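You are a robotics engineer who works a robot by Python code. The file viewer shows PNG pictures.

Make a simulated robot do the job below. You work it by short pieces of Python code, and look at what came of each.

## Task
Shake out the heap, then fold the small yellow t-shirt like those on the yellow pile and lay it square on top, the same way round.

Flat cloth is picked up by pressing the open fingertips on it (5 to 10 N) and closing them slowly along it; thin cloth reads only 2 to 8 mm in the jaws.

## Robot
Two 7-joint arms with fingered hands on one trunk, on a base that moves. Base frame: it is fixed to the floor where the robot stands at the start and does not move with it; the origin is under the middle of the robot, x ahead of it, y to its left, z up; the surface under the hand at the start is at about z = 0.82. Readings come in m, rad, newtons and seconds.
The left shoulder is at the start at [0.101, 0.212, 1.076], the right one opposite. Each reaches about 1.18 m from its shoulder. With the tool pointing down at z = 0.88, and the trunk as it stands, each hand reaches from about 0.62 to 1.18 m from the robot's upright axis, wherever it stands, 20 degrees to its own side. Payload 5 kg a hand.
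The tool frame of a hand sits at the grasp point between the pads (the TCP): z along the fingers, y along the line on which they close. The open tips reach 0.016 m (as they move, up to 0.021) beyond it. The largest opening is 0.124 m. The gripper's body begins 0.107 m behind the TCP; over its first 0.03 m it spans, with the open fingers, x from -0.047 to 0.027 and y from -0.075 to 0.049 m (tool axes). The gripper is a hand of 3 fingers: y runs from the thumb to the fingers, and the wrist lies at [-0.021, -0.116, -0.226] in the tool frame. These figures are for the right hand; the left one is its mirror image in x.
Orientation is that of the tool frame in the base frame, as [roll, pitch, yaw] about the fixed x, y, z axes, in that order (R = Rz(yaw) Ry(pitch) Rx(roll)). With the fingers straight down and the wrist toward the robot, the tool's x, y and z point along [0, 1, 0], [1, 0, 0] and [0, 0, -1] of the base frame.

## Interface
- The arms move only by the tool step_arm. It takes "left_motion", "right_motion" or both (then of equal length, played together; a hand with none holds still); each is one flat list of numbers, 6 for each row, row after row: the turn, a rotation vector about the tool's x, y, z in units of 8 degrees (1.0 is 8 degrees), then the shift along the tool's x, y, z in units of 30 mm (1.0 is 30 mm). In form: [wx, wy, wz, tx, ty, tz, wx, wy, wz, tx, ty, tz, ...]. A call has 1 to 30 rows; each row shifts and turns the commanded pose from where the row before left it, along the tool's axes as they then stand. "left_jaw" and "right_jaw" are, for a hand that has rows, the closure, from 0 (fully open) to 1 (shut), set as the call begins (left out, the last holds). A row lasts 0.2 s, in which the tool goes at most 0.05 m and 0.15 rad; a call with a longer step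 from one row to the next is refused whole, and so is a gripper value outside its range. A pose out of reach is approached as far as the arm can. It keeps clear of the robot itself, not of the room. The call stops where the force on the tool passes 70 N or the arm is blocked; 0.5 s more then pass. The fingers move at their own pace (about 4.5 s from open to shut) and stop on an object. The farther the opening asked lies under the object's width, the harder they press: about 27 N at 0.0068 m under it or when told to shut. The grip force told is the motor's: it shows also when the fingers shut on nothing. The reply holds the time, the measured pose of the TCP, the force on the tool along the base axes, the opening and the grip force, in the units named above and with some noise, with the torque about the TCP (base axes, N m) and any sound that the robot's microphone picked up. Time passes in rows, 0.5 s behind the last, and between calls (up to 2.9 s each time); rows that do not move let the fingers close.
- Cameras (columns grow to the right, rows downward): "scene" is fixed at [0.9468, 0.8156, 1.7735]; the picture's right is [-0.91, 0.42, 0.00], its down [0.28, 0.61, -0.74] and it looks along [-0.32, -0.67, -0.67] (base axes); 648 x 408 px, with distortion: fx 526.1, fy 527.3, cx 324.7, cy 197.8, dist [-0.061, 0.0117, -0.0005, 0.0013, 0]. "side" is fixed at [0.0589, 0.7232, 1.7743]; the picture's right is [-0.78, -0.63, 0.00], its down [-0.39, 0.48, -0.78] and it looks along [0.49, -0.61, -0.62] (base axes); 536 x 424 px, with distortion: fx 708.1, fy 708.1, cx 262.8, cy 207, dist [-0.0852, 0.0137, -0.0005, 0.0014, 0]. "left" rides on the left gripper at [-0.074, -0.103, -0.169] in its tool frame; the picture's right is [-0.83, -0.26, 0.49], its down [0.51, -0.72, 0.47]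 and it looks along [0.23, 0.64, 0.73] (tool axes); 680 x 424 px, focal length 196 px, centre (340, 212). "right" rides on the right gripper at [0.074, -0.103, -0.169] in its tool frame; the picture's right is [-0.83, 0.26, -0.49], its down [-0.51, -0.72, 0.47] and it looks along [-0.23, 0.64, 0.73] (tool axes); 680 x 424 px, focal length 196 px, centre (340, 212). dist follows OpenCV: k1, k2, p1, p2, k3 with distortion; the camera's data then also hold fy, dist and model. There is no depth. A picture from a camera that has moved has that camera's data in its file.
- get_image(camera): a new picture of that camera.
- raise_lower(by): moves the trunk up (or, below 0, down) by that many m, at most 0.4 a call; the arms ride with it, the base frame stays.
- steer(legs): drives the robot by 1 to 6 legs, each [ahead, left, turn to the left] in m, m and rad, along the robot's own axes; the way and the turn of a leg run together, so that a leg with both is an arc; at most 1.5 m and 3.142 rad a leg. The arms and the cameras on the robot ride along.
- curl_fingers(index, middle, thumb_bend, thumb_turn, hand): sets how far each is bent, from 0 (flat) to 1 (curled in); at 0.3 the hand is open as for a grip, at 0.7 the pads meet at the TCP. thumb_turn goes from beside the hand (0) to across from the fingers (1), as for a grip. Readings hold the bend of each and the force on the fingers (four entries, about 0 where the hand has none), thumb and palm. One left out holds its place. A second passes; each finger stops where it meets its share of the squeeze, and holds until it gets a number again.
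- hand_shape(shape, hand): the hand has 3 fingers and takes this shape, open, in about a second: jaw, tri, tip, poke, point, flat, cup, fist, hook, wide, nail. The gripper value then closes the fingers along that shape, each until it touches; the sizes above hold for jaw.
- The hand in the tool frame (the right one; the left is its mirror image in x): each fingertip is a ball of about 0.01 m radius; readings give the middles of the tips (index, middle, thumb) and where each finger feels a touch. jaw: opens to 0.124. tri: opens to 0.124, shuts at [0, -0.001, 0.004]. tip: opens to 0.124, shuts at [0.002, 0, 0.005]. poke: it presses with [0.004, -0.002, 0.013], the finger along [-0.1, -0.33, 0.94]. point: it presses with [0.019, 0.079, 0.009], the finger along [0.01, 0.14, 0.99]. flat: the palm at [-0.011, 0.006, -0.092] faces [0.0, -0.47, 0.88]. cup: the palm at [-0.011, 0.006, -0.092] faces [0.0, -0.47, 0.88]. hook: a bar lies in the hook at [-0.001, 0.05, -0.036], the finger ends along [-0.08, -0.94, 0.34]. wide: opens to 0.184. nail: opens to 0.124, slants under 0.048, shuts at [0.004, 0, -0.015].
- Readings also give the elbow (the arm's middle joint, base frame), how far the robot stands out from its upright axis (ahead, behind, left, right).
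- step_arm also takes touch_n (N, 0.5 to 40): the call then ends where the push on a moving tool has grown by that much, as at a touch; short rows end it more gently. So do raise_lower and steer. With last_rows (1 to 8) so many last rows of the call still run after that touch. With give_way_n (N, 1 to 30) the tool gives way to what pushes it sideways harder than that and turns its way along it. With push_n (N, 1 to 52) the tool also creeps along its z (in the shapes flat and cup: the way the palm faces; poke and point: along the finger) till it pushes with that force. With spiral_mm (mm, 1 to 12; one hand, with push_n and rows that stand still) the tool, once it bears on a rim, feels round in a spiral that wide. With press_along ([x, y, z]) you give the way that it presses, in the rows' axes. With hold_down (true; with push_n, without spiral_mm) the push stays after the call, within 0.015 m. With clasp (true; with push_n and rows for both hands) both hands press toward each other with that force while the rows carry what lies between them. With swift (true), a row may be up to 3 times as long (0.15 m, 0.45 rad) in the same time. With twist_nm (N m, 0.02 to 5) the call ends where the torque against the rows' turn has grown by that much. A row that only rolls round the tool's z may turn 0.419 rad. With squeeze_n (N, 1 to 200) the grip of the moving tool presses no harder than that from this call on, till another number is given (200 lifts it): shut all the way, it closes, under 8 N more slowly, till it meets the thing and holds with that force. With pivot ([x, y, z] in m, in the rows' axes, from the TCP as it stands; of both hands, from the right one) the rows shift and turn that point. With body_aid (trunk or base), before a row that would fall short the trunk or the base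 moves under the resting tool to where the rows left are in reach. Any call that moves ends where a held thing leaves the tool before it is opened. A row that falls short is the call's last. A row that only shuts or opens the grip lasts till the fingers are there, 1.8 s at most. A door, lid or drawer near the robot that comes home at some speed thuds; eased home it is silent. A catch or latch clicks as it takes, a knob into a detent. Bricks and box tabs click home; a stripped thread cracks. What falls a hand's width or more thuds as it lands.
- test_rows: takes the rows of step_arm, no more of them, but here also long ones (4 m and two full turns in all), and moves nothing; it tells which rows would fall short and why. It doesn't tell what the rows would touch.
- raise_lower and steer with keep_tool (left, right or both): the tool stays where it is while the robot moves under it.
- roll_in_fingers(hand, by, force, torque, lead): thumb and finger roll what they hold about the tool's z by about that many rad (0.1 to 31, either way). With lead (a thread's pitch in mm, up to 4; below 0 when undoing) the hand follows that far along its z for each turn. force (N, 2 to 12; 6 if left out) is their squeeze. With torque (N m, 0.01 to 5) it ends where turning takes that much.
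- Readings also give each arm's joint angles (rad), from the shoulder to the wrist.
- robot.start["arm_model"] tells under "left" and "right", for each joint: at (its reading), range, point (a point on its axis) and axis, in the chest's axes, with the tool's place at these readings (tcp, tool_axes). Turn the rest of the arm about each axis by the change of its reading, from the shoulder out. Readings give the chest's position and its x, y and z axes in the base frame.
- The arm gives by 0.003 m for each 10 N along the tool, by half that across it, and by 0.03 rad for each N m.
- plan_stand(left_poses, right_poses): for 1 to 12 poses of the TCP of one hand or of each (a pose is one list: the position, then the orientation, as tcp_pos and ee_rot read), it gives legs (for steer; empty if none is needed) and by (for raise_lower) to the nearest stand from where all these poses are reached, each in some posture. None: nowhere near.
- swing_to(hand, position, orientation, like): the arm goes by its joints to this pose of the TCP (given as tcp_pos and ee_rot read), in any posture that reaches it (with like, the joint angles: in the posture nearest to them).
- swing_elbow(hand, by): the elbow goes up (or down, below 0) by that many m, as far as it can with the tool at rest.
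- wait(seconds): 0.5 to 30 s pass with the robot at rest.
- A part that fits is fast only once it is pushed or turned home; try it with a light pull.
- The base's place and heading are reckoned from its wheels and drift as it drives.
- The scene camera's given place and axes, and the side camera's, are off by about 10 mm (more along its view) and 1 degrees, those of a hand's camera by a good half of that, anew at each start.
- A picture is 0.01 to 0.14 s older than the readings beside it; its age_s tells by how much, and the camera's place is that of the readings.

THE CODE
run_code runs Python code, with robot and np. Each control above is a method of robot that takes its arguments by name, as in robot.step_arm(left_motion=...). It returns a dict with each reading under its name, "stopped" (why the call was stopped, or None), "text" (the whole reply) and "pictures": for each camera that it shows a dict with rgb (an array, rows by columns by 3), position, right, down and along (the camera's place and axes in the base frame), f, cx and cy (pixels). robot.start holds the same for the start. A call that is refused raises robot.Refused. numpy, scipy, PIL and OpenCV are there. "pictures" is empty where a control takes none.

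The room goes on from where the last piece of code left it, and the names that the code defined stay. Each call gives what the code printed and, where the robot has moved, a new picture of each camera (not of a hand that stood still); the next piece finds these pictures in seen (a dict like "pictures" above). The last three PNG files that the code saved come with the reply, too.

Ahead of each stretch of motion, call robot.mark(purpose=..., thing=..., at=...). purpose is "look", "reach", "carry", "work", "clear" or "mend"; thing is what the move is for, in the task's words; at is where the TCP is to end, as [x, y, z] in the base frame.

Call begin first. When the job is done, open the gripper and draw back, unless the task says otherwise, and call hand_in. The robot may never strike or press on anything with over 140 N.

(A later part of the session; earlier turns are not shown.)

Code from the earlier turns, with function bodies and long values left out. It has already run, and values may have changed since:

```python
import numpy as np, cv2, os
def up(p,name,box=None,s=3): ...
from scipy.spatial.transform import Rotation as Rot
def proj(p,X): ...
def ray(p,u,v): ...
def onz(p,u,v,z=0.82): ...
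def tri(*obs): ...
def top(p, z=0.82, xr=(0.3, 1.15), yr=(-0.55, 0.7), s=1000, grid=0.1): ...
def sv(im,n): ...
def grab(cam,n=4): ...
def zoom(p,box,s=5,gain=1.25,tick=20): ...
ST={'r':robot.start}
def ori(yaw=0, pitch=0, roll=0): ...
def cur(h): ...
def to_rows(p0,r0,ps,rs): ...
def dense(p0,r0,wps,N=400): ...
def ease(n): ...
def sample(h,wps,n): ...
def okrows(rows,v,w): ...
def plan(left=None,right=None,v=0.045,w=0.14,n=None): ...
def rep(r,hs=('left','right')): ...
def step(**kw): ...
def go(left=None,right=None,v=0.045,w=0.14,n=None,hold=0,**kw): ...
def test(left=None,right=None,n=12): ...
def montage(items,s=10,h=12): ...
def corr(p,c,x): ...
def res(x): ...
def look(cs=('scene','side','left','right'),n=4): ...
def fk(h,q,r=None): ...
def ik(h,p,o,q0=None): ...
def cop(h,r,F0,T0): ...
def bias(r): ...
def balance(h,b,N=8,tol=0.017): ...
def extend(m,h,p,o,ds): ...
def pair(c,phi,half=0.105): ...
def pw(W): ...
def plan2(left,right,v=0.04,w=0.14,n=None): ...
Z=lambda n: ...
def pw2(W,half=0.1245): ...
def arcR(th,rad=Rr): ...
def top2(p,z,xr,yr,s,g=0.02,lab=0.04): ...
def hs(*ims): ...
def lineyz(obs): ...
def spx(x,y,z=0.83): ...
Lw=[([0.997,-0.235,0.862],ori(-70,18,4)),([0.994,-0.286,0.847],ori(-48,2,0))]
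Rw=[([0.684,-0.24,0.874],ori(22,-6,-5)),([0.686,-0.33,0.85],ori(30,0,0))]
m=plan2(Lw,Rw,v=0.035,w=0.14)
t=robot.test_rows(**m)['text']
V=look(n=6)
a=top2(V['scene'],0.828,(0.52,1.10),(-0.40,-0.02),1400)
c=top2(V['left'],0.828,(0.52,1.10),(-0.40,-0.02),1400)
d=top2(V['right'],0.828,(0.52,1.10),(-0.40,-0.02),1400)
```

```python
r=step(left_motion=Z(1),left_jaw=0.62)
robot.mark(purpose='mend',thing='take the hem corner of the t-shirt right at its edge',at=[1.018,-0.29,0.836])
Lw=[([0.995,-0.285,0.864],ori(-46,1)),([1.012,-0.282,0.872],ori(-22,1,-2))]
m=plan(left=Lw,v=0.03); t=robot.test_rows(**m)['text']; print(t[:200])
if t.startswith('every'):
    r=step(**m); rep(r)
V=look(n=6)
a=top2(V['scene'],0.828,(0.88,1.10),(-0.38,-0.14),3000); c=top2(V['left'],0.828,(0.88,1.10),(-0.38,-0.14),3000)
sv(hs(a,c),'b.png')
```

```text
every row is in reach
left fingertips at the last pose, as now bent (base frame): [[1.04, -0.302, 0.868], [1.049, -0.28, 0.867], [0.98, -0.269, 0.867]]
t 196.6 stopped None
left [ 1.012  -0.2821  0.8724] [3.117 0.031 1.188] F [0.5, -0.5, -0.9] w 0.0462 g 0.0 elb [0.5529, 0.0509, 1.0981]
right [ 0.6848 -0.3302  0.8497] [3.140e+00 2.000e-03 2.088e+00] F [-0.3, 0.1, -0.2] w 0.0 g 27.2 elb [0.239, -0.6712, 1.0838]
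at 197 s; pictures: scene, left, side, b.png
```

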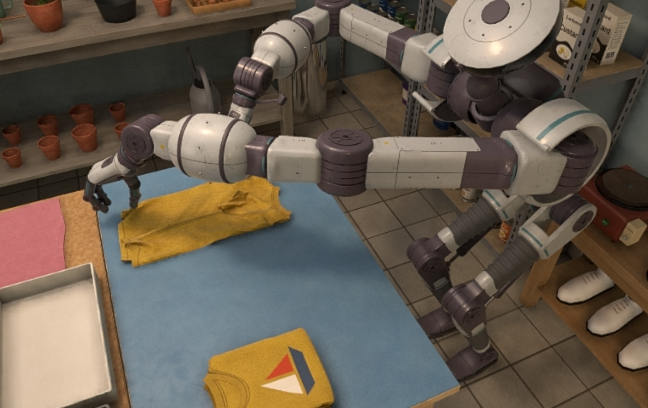

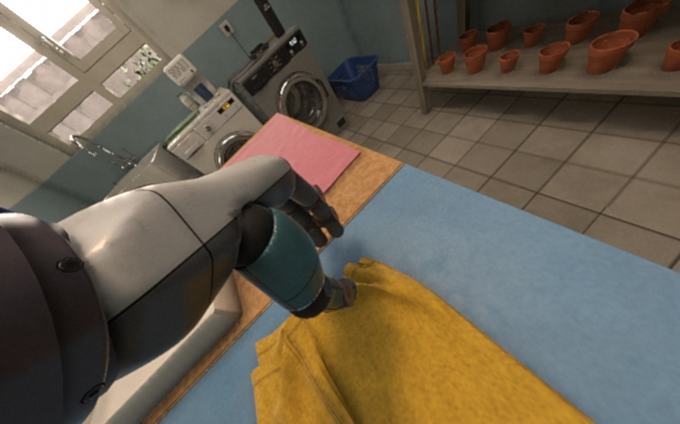

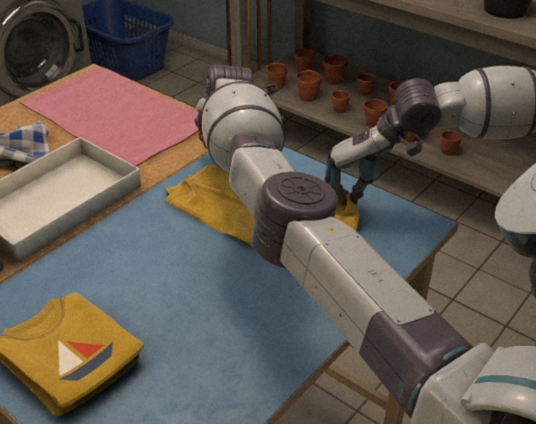

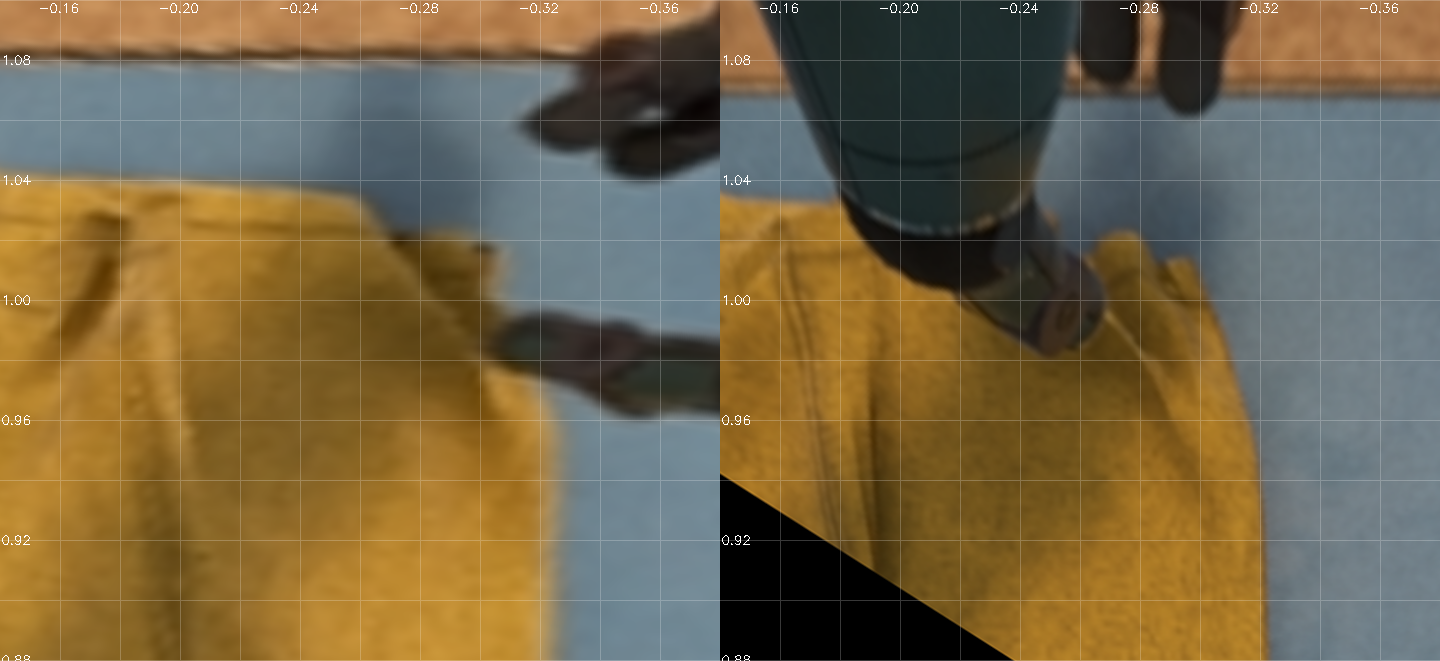

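```python
for pos,yaw,rl in [([1.004,-0.297,0.836],0,0),([1.004,-0.297,0.836],0,-3),([1.004,-0.297,0.836],0,-5),([1.004,-0.297,0.836],5,-7),([1.004,-0.300,0.836],-10,-3),([1.004,-0.300,0.836],-10,-5)]:
    o=ori(yaw,1,rl)
    m=plan(left=[(np.array(pos)+[0,0,0.012],o),(pos,o),(np.array(pos)+o.apply([0,-0.023,0]),o)]); t=robot.test_rows(**m)['text']; print(pos,yaw,rl,t[:t.find('left fingertips')][:200])
print(ST['r']['left_joint angles'],robot.start['arm_model']['left']['range'])
sv(zoom(V['left'],(300,230,440,330),8,gain=1.5),'a.png')
```

```text
[1.004, -0.297, 0.836] 0 0 every row is in reach

[1.004, -0.297, 0.836] 0 -3 every row is in reach

[1.004, -0.297, 0.836] 0 -5 every row is in reach

[1.004, -0.297, 0.836] 5 -7 every row is in reach

[1.004, -0.3, 0.836] -10 -3 every row is in reach

[1.004, -0.3, 0.836] -10 -5 every row is in reach

[2.269, -0.267, -1.726, 0.45, 1.525, -0.911, 0.419] [[-1.15192, 2.96706], [-0.40143, 2.56563], [-2.56563, 2.56563], [0.03491, 2.51327], [-2.86234, 2.86234], [-2.00713, 2.00713], [-3.00197, 3.00197]]
at 197 s; pictures: scene, side, a.png
```

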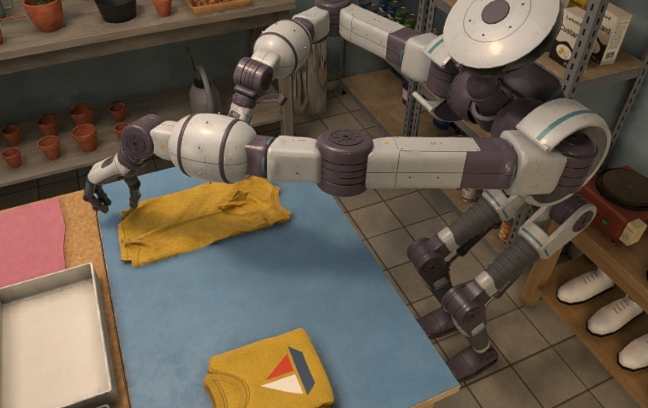

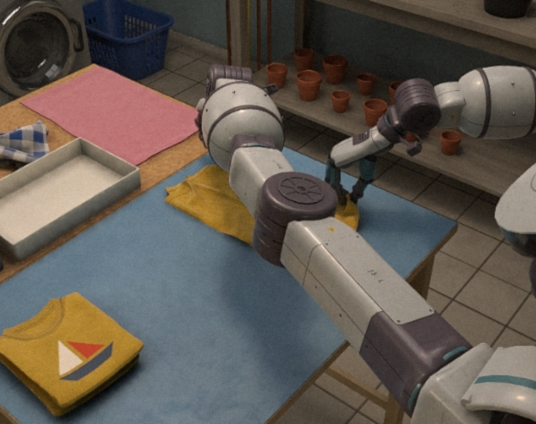

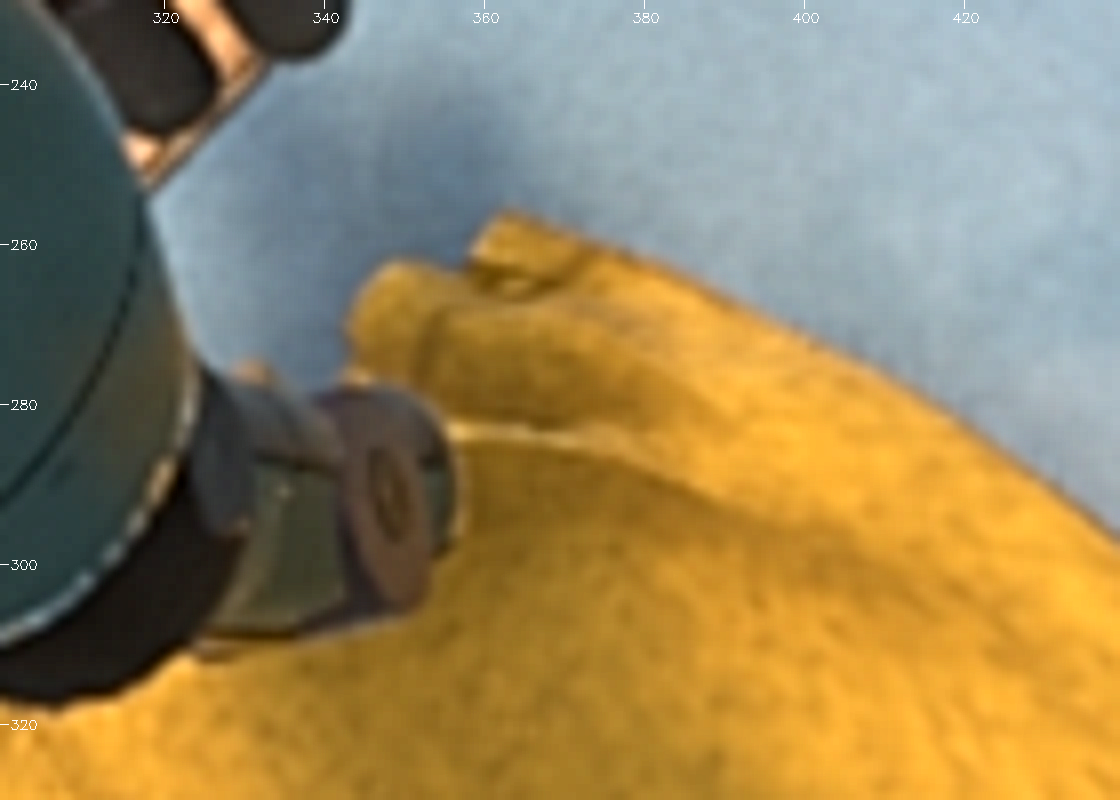

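```python
o=ori(6,0.8,-1)
m=plan(left=[([1.004,-0.294,0.858],ori(2,0.8,-1)),([1.004,-0.295,0.846],o)],v=0.03); t=robot.test_rows(**m)['text']; print(t[:200])
if t.startswith('every'):
    r=step(**{k:x+Z(1) for k,x in m.items()}); rep(r,('left',))
    b=bias(r)
    r=step(left_motion=Z(6),push_n=8); rep(r,('left',)); print(cop('left',r,*b['left']))
V=look(('left',))
sv(zoom(V['left'],(260,190,440,330),6,gain=1.5),'a.png')
```

```text
left hand would fall short: row 5 (row 5: joint 2 at its end (1 is at the shoulder); short by 0.007 m and 0.035 rad; the last pose is in reach with the trunk moved by -0.05 m; with body_aid the robot
at 197 s; pictures: scene, side, a.png
```

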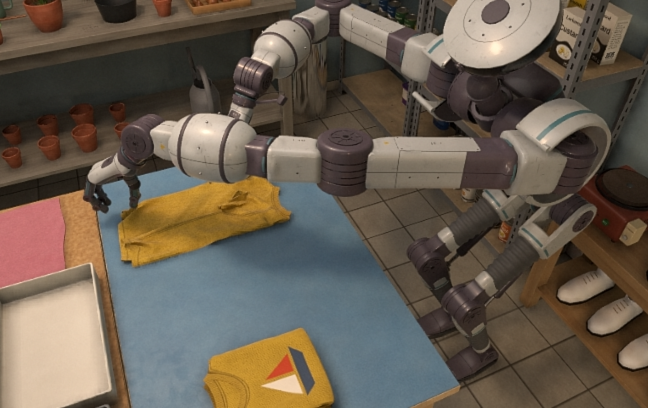

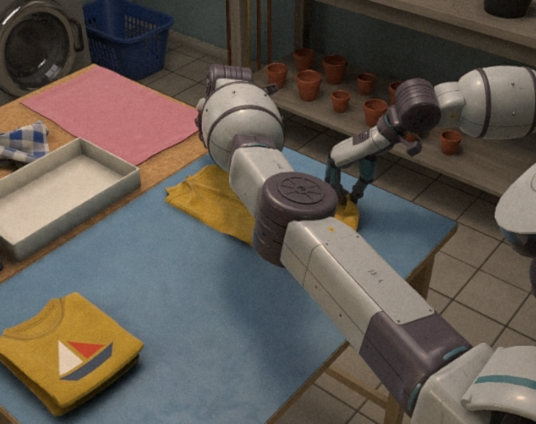

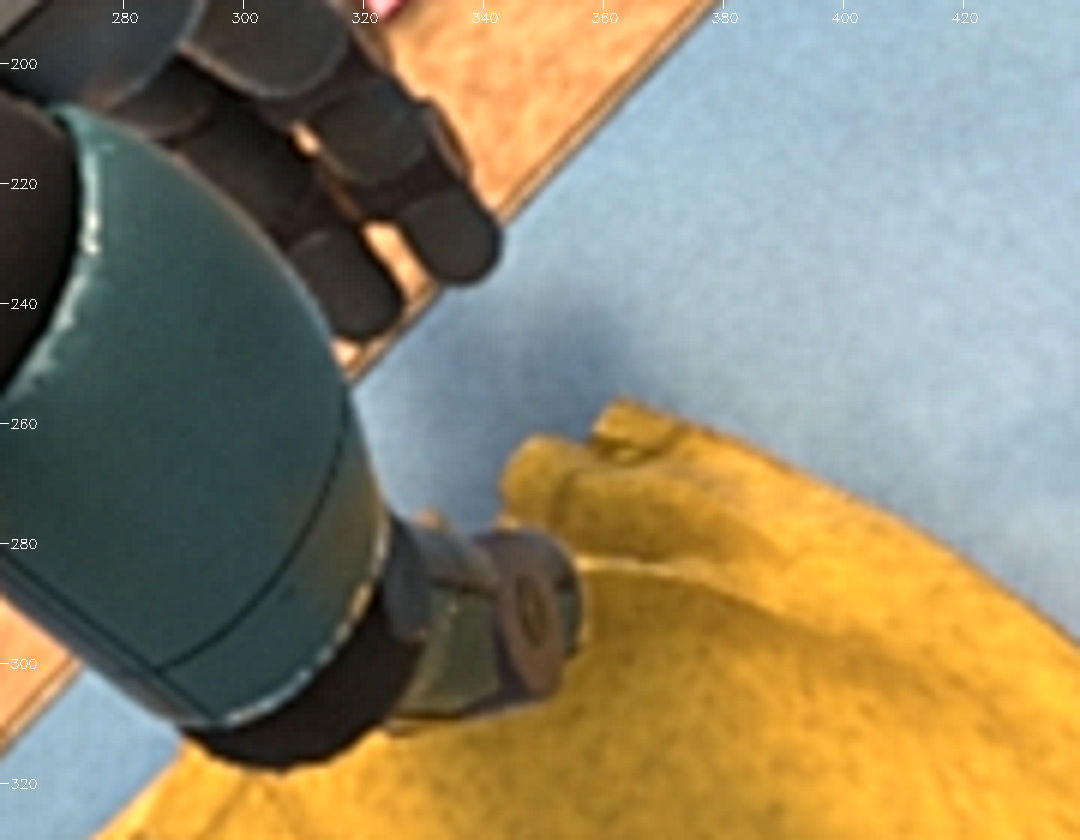

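```python
o=ori(0,0.8,-2.5)
m=plan(left=[([1.004,-0.295,0.858],ori(-3,0.8,-2.5)),([1.004,-0.296,0.846],o)],v=0.03); t=robot.test_rows(**m)['text']; print(t[:200])
if t.startswith('every'):
    r=step(**{k:x+Z(1) for k,x in m.items()}); rep(r,('left',))
    b=bias(r)
    r=step(left_motion=Z(6),push_n=8); rep(r,('left',)); print(cop('left',r,*b['left']), r['left_joint angles'])
V=look(('left',))
sv(zoom(V['left'],(260,190,440,330),6,gain=1.5),'a.png')
```

```text
every row is in reach
left fingertips at the last pose, as now bent (base frame): [[1.037, -0.304, 0.841], [1.037, -0.28, 0.84], [0.969, -0.296, 0.841]]
t 198.0 stopped None
left [ 1.004  -0.296   0.8463] [3.133 0.04  1.567] F [0.3, -0.4, -0.1] w 0.0462 g 0.1 elb [0.5308, -0.001, 1.0811]
t 199.7 stopped None
left [ 1.0027 -0.2962  0.8358] [3.138 0.042 1.567] F [0.1, -1.1, 6.9] w 0.0469 g 0.1 elb [0.53, -0.0039, 1.0741]
(array([-0.2, -0.7,  7. ]), array([ 0.003, -0.031, -0.   ])) [2.217, -0.393, -1.738, 0.323, 1.292, -1.026, 0.857]
at 200 s; pictures: scene, left, side, a.png
```

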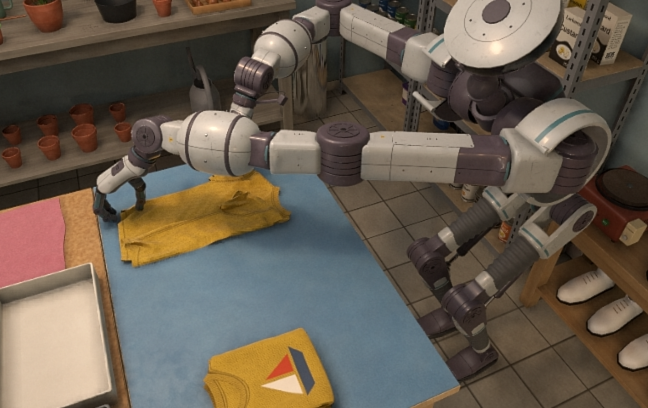

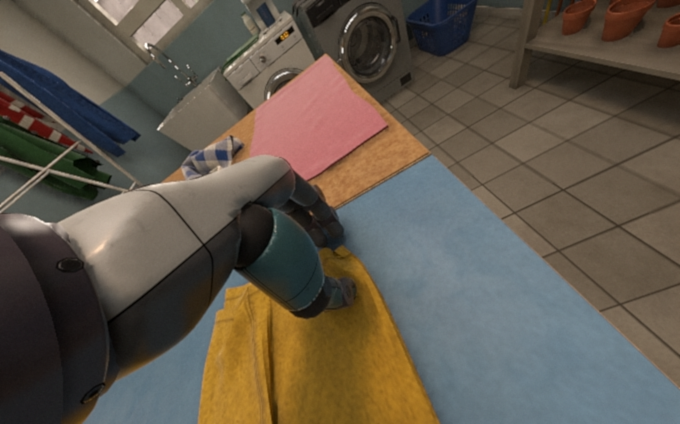

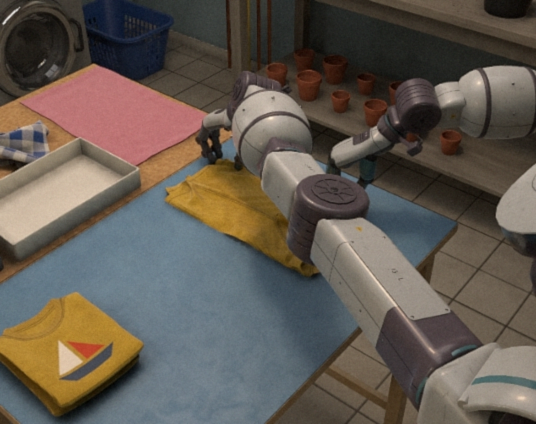

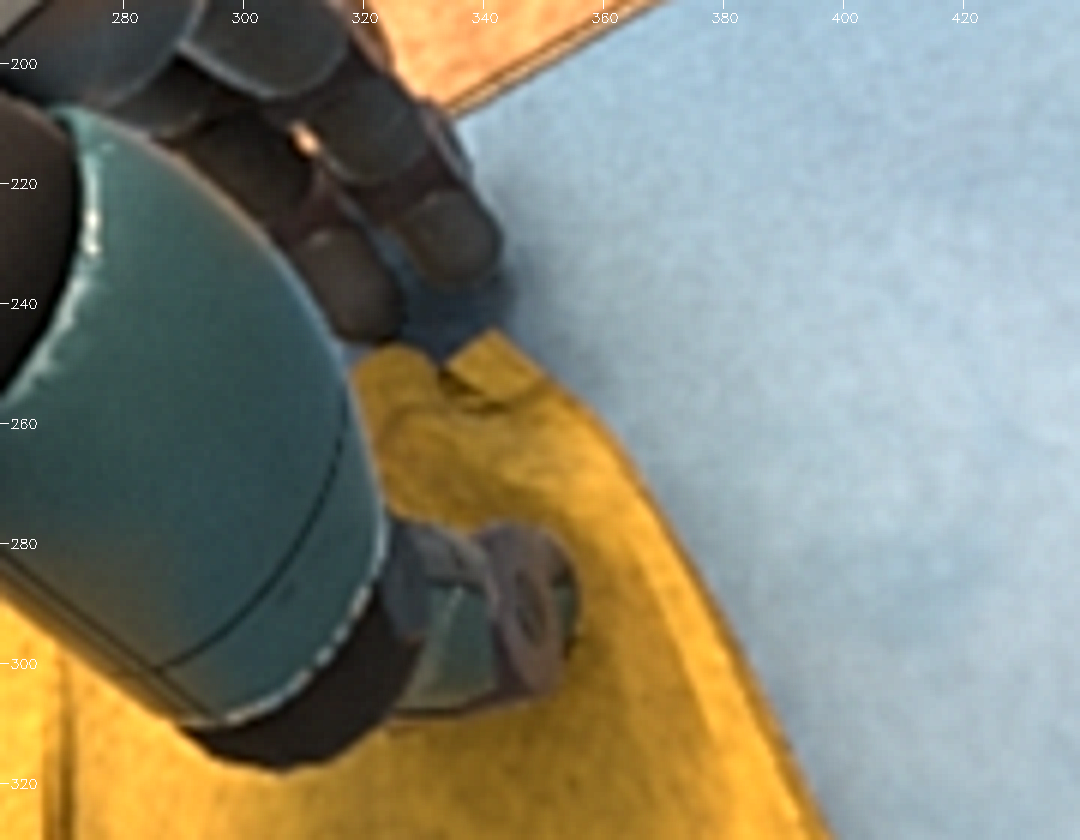

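```python
rows=[0,0,0,0,-0.075,0]*8+Z(1)
print(robot.test_rows(left_motion=rows)['text'][:150])
r=step(left_motion=rows,push_n=8,left_jaw=1.0); rep(r)
if r['left_gripper_width']>0.004: 
    r=step(left_motion=Z(2),push_n=8); rep(r)
V=look(('left',))
sv(zoom(V['left'],(260,190,440,330),6,gain=1.5),'a.png')
```

```text
every row is in reach
left fingertips at the last pose, as now bent (base frame): [[1.019, -0.305, 0.827], [1.02, -0.281, 0.826], [0.952, -0.297, 0.82
t 201.8 stopped None
left [ 0.9854 -0.2966  0.8358] [3.135 0.042 1.567] F [0.8, -0.1, 6.7] w 0.0 g 27.3 elb [0.5479, 0.0391, 1.086]
right [ 0.6842 -0.3301  0.8504] [3.138e+00 2.000e-03 2.088e+00] F [0.0, -0.1, -0.2] w 0.0 g 27.4 elb [0.239, -0.6712, 1.0838]
at 202 s; pictures: scene, left, side, a.png
```

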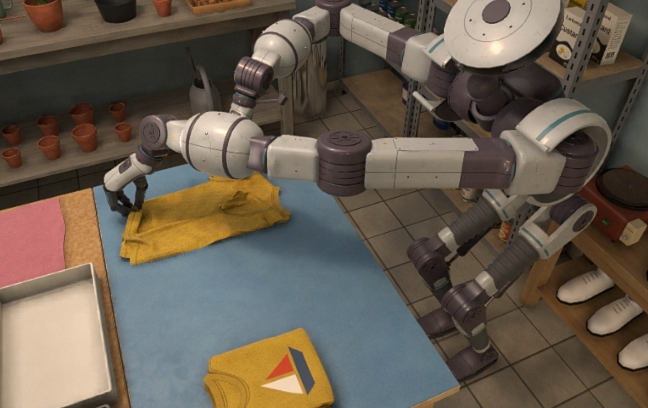

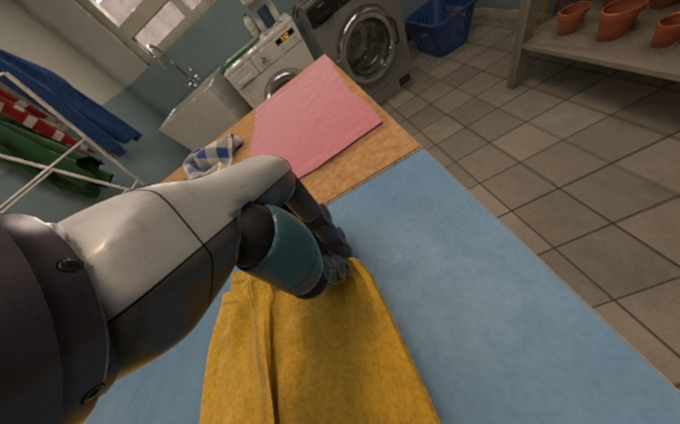

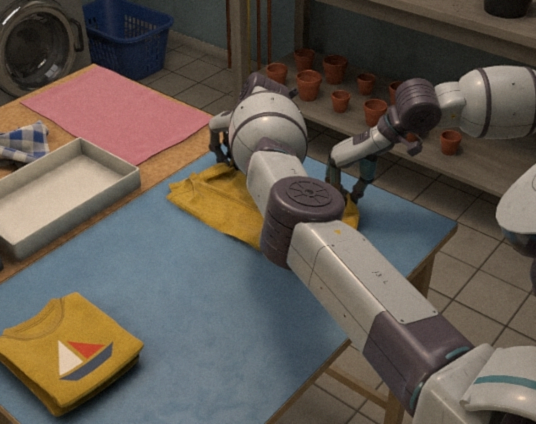

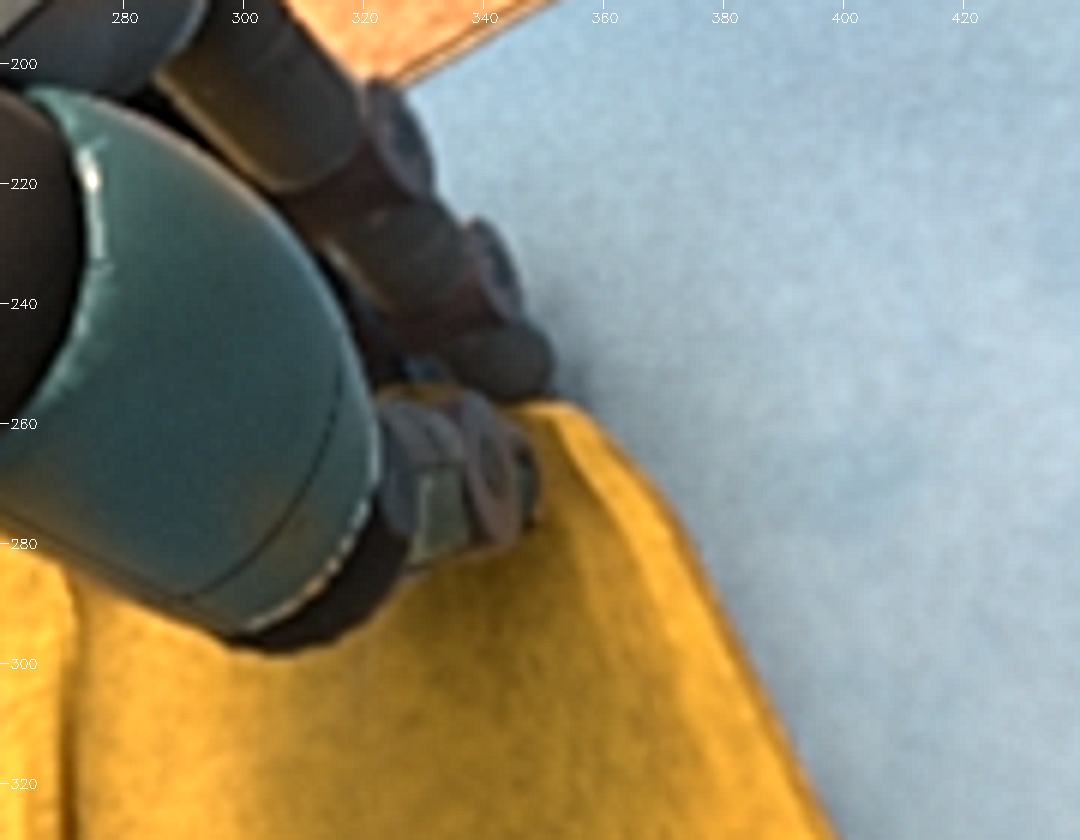

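```python
Rx=lambda a: Rot.from_euler('x',a,degrees=True)
for yaw in (30,10,-10,-30):
  for th in (-20,-30,-40,-50):
    Rw=[([0.684,-0.30,0.88],Rx(th*0.4)*ori(30+(yaw-30)*0.3)),([0.682,-0.25,0.892],Rx(th*0.8)*ori(30+(yaw-30)*0.7)),([0.682,-0.19,0.866],Rx(th)*ori(yaw))]
    Lw=[([0.987,-0.285,0.862],ori(-2,0,-20)),([0.987,-0.25,0.878],ori(-4,0,-45)),([0.987,-0.20,0.86],ori(-6,0,-58))]
    t=robot.test_rows(**plan2(Lw,Rw))['text']; print(yaw,th,t[:t.find('left fingertips')][:170].replace('\n',' | '))
```

```text
30 -20 every row is in reach | 
30 -30 every row is in reach | 
30 -40 every row is in reach | 
30 -50 every row is in reach | 
10 -20 every row is in reach | 
10 -30 every row is in reach | 
10 -40 every row is in reach | 
10 -50 every row is in reach | 
-10 -20 every row is in reach | 
-10 -30 every row is in reach | 
-10 -40 every row is in reach | 
-10 -50 every row is in reach | 
-30 -20 every row is in reach | 
-30 -30 every row is in reach | 
-30 -40 every row is in reach | 
-30 -50 every row is in reach |
at 202 s; pictures: scene, side
```

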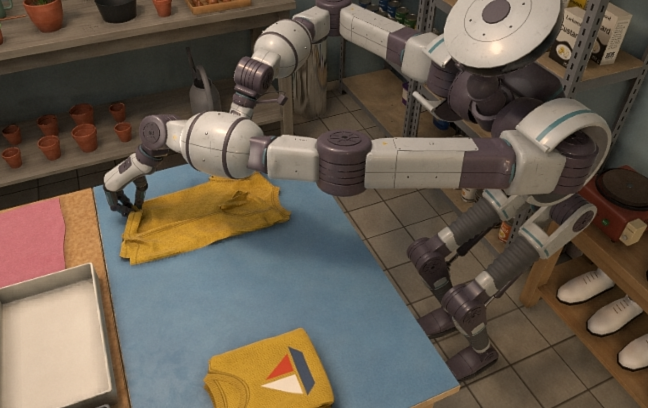

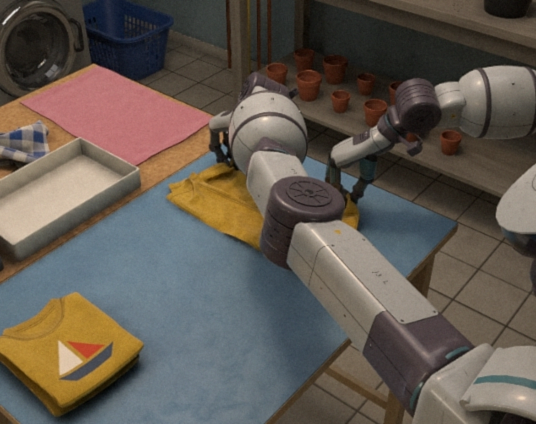

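```python
robot.mark(purpose='work',thing='fold the right side of the small yellow t-shirt',at=[0.988,-0.2,0.866])
Lw=[([0.987,-0.294,0.855],ori(-1,0,-12)),([0.988,-0.275,0.874],ori(-2,0,-32)),([0.988,-0.245,0.882],ori(-3,0,-48)),([0.988,-0.222,0.877],ori(-4,0,-55))]
Rw=[([0.684,-0.325,0.868],Rx(-10)*ori(30)),([0.683,-0.295,0.89],Rx(-26)*ori(30)),([0.682,-0.25,0.897],Rx(-40)*ori(28)),([0.682,-0.215,0.888],Rx(-47)*ori(26))]
m=plan2(Lw,Rw,v=0.025,w=0.13); t=robot.test_rows(**m)['text']; print(t)
if t.startswith('every'):
    r=step(**m); rep(r)
V=look(n=6)
a=top2(V['scene'],0.835,(0.52,1.10),(-0.36,0.0),1400); c=top2(V['side'],0.835,(0.52,1.10),(-0.36,0.0),1400)
sv(np.vstack([zoom(V['left'],(150,150,630,424),2.0),zoom(V['right'],(100,130,580,404),2.0)]),'a.png'); sv(hs(a,c),'b.png')
```

```text
every row is in reach
left fingertips at the last pose, as now bent (base frame): [[0.992, -0.231, 0.877], [0.991, -0.217, 0.857], [0.976, -0.223, 0.869]]
right fingertips at the last pose, as now bent (base frame): [[0.688, -0.211, 0.875], [0.696, -0.226, 0.892], [0.675, -0.221, 0.887]]
t 204.9 stopped None
left [ 0.9887 -0.2217  0.8723] [3.135 0.96  1.494] F [0.7, -3.8, 0.6] w 0.0 g 26.9 elb [0.5639, 0.2861, 0.976]
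right [ 0.6823 -0.2151  0.887 ] [-2.698  0.716  2.198] F [-0.4, 0.1, -0.6] w 0.0 g 26.9 elb [0.462, -0.519, 1.153]
at 205 s; pictures: scene, right, left, side, a.png, b.png
```

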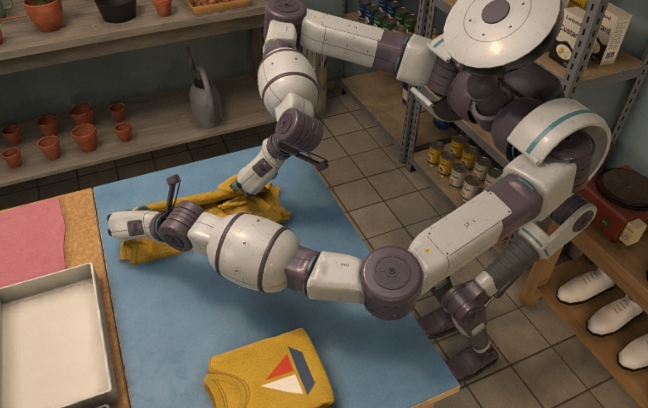

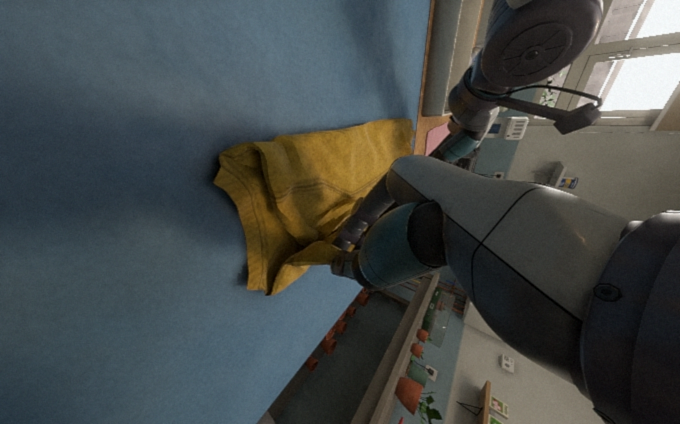

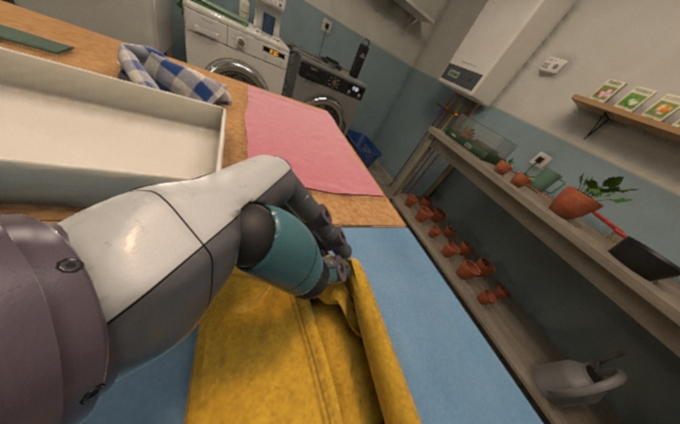

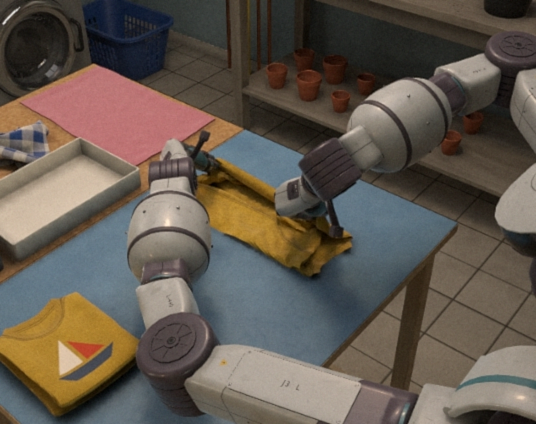

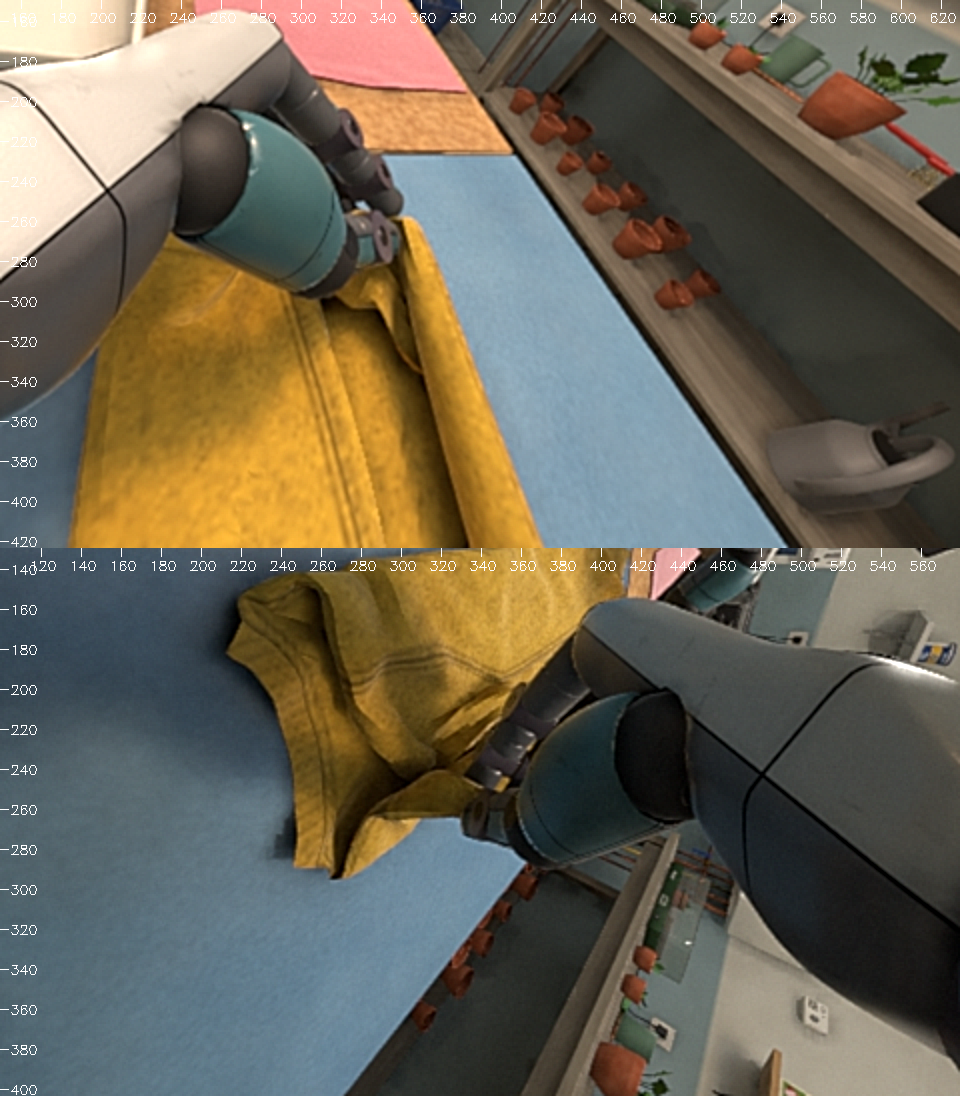

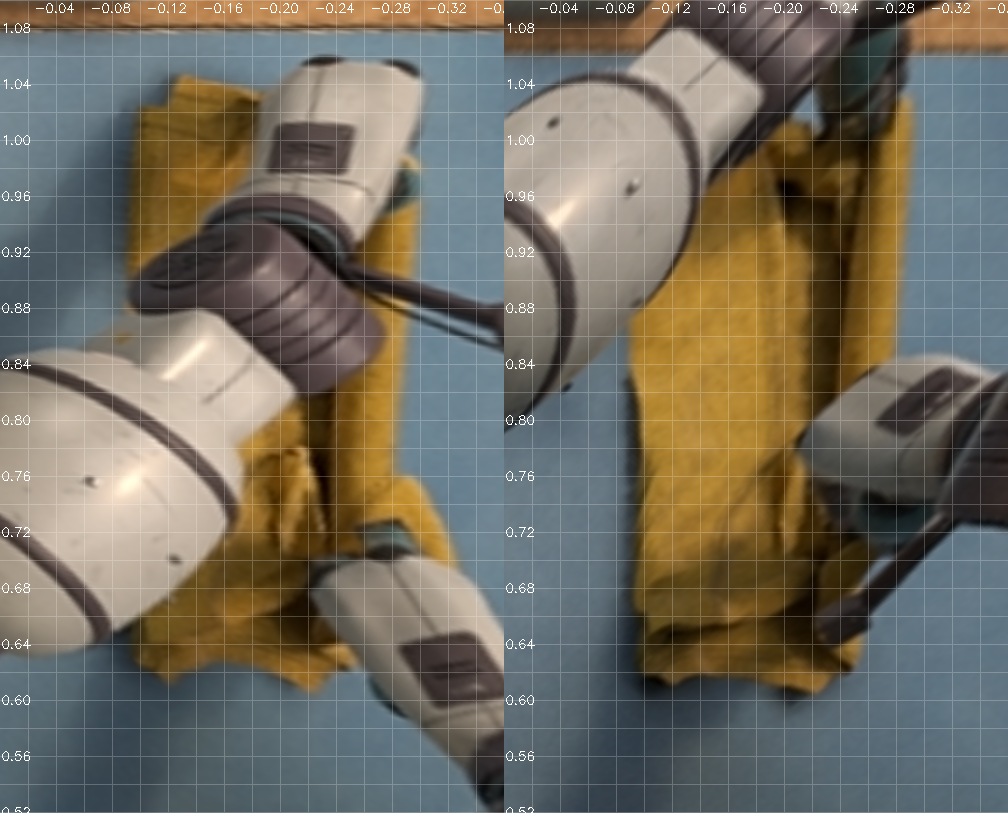

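```python
V=look(n=8)
def spx(x,y,z=0.835): return proj(V['side'],[x,y,z])
def cpx(x,y,z=0.835): return proj(V['scene'],[x,y,z])
for name,(x,y),(u,v) in [('outer',(0.9,-0.286),(405,390)),('inner',(0.9,-0.249),(376,390)),('left flap edge',(0.88,-0.205),(335,390))]:
    print(name,lineyz([(V['side'],*spx(x,y)),(V['left'],u,v)]), onz(V['left'],u,v,0.87))
print(V['left']['position'],V['right']['position'])
sv(zoom(V['side'],(170,140,370,290),6),'a.png')
sv(zoom(V['scene'],(100,160,310,280),6),'b.png')
sv(zoom(V['left'],(280,230,460,424),5,gain=1.5),'c.png')
```

```text
outer [-0.20887715  0.90664597] [ 0.86914063 -0.23649017  0.87      ]
inner [-0.21241753  0.87022151] [ 0.87699009 -0.21255181  0.87      ]
left flap edge [-0.19163536  0.8484077 ] [ 0.88683272 -0.1825349   0.87      ]
[ 0.89235167 -0.11404791  1.03249633] [ 0.5591003  -0.07734795  0.98741151]
at 205 s; pictures: a.png, b.png, c.png
```

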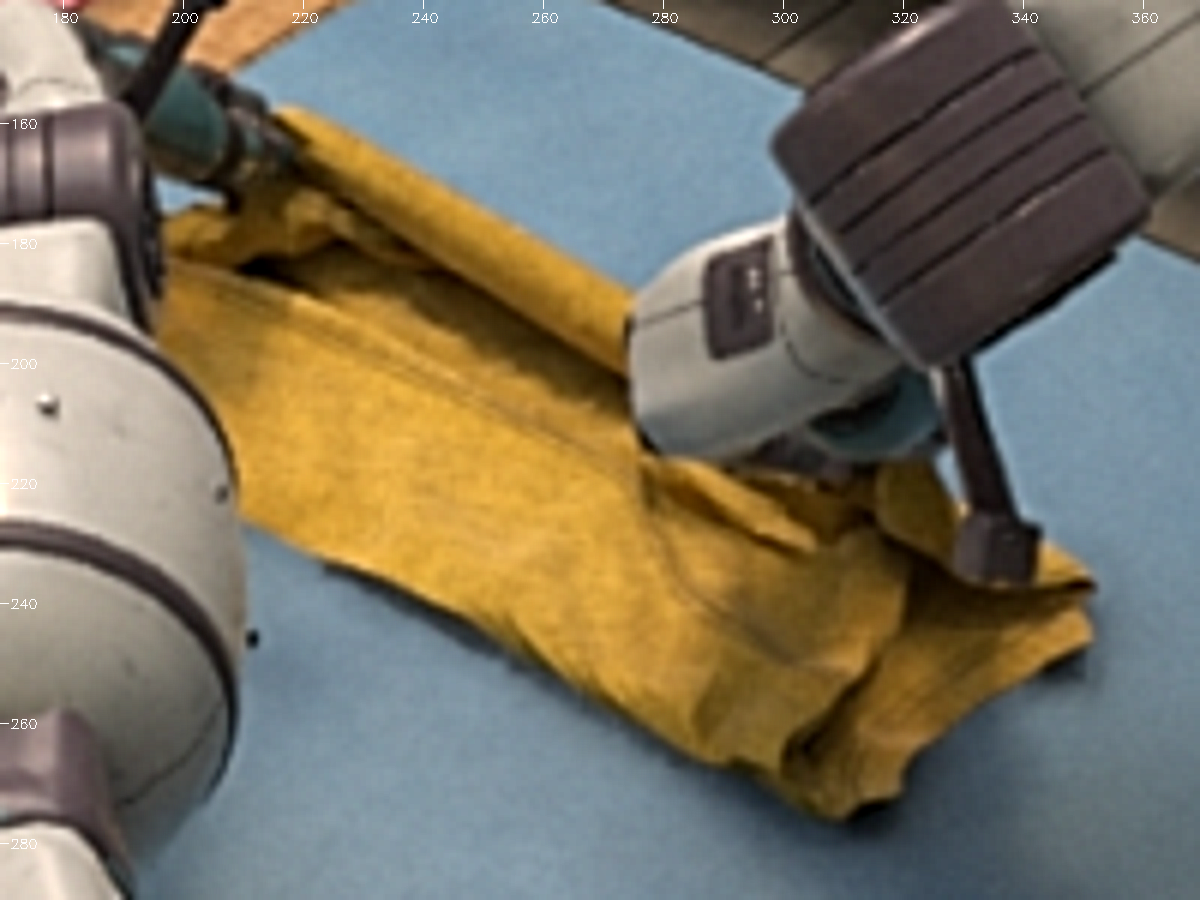

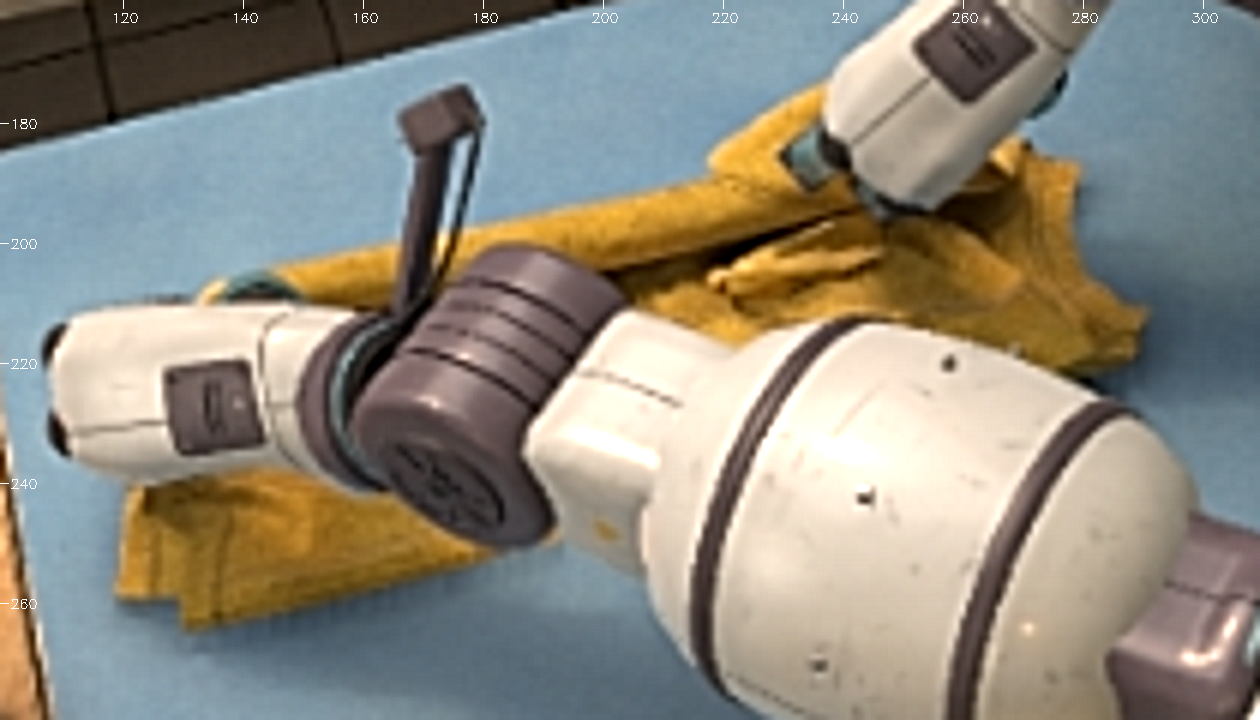

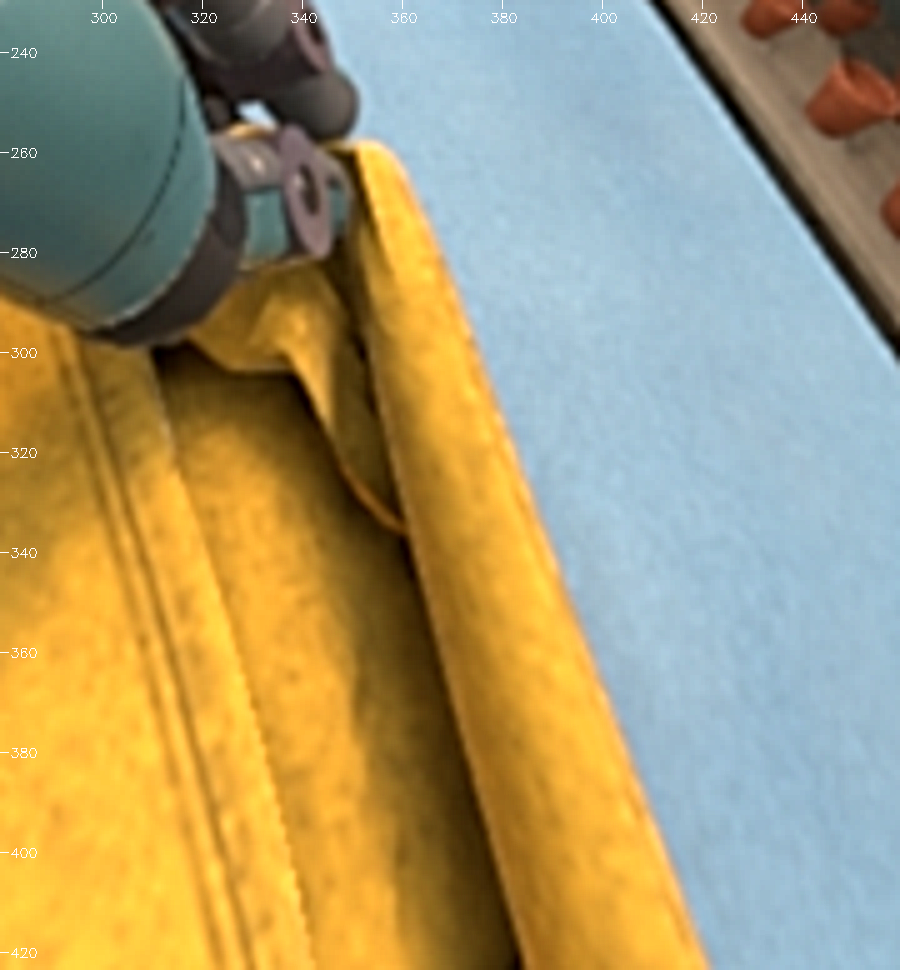

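```python
Lw=[([0.989,-0.21,0.874],Rx(-62)*ori(8)),([0.99,-0.2,0.868],Rx(-70)*ori(20))]
Rw=[([0.681,-0.195,0.882],Rx(-55)*ori(28)),([0.68,-0.176,0.872],Rx(-63)*ori(30))]
m=plan2(Lw,Rw,v=0.025,w=0.12); t=robot.test_rows(**m)['text']; print(t)
for h,W in (('left',Lw),('right',Rw)):
    p,o=W[-1]; s=1 if h=='right' else -1
    print(h,'wrist',np.round(p+o.apply([-0.021*s,-0.116,-0.226]),3),'cam',np.round(p+o.apply([0.074*s,-0.103,-0.169]),3))
print(tri((V['side'],352,237),(V['right'],268,294)))
```

```text
every row is in reach
left fingertips at the last pose, as now bent (base frame): [[0.997, -0.207, 0.873], [0.987, -0.199, 0.853], [0.978, -0.204, 0.87]]
right fingertips at the last pose, as now bent (base frame): [[0.685, -0.175, 0.859], [0.695, -0.185, 0.879], [0.673, -0.182, 0.874]]
left wrist [0.874 0.006 0.964] cam [ 0.919 -0.077  1.024]
right wrist [ 0.59  -0.009  1.042] cam [ 0.554 -0.02   0.938]
(array([ 0.61771899, -0.24238107,  0.83704761]), [array([-0.3,  0.9]), array([1.3, 1.3])])
at 205 s; pictures: scene, side
```

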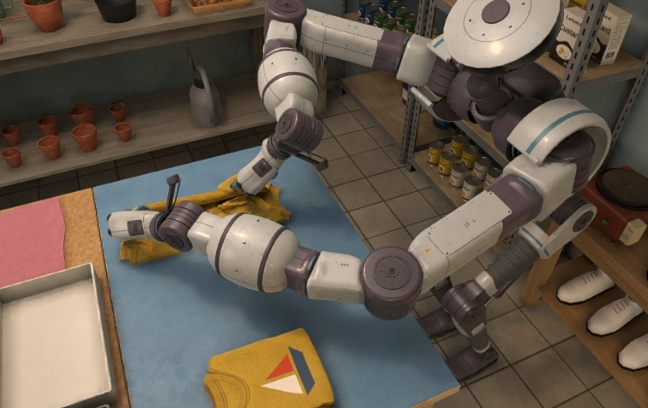

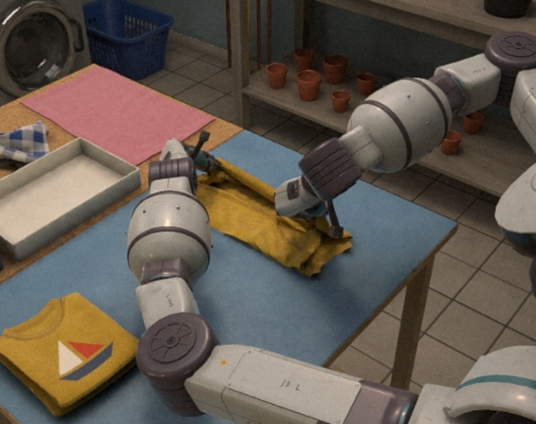

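```python
Lw=[([0.989,-0.209,0.875],Rx(-60)*ori(4)),([0.99,-0.198,0.871],Rx(-65)*ori(12))]
Rw=[([0.681,-0.196,0.882],Rx(-54)*ori(28)),([0.68,-0.178,0.873],Rx(-61)*ori(28))]
m=plan2(Lw,Rw,v=0.02,w=0.1); r=step(**m); rep(r)
V=look(n=6)
sv(zoom(V['side'],(170,140,370,290),6),'a.png')
sv(zoom(V['scene'],(100,160,310,280),6),'b.png')
sv(hs(zoom(V['left'],(260,230,460,424),3.5,gain=1.5),zoom(V['right'],(200,130,400,324),3.5,gain=1.5)),'c.png')
```

```text
t 206.7 stopped None
left [ 0.9901 -0.1986  0.8705] [-2.724  1.09   2.037] F [0.7, -4.2, 0.4] w 0.0 g 27.0 elb [0.556, 0.315, 0.9652]
right [ 0.6799 -0.1789  0.8728] [-2.438  0.881  2.401] F [0.3, -0.1, 0.1] w 0.0 g 26.5 elb [0.5129, -0.4248, 1.2002]
at 207 s; pictures: scene, right, left, side, a.png, b.png, c.png
```

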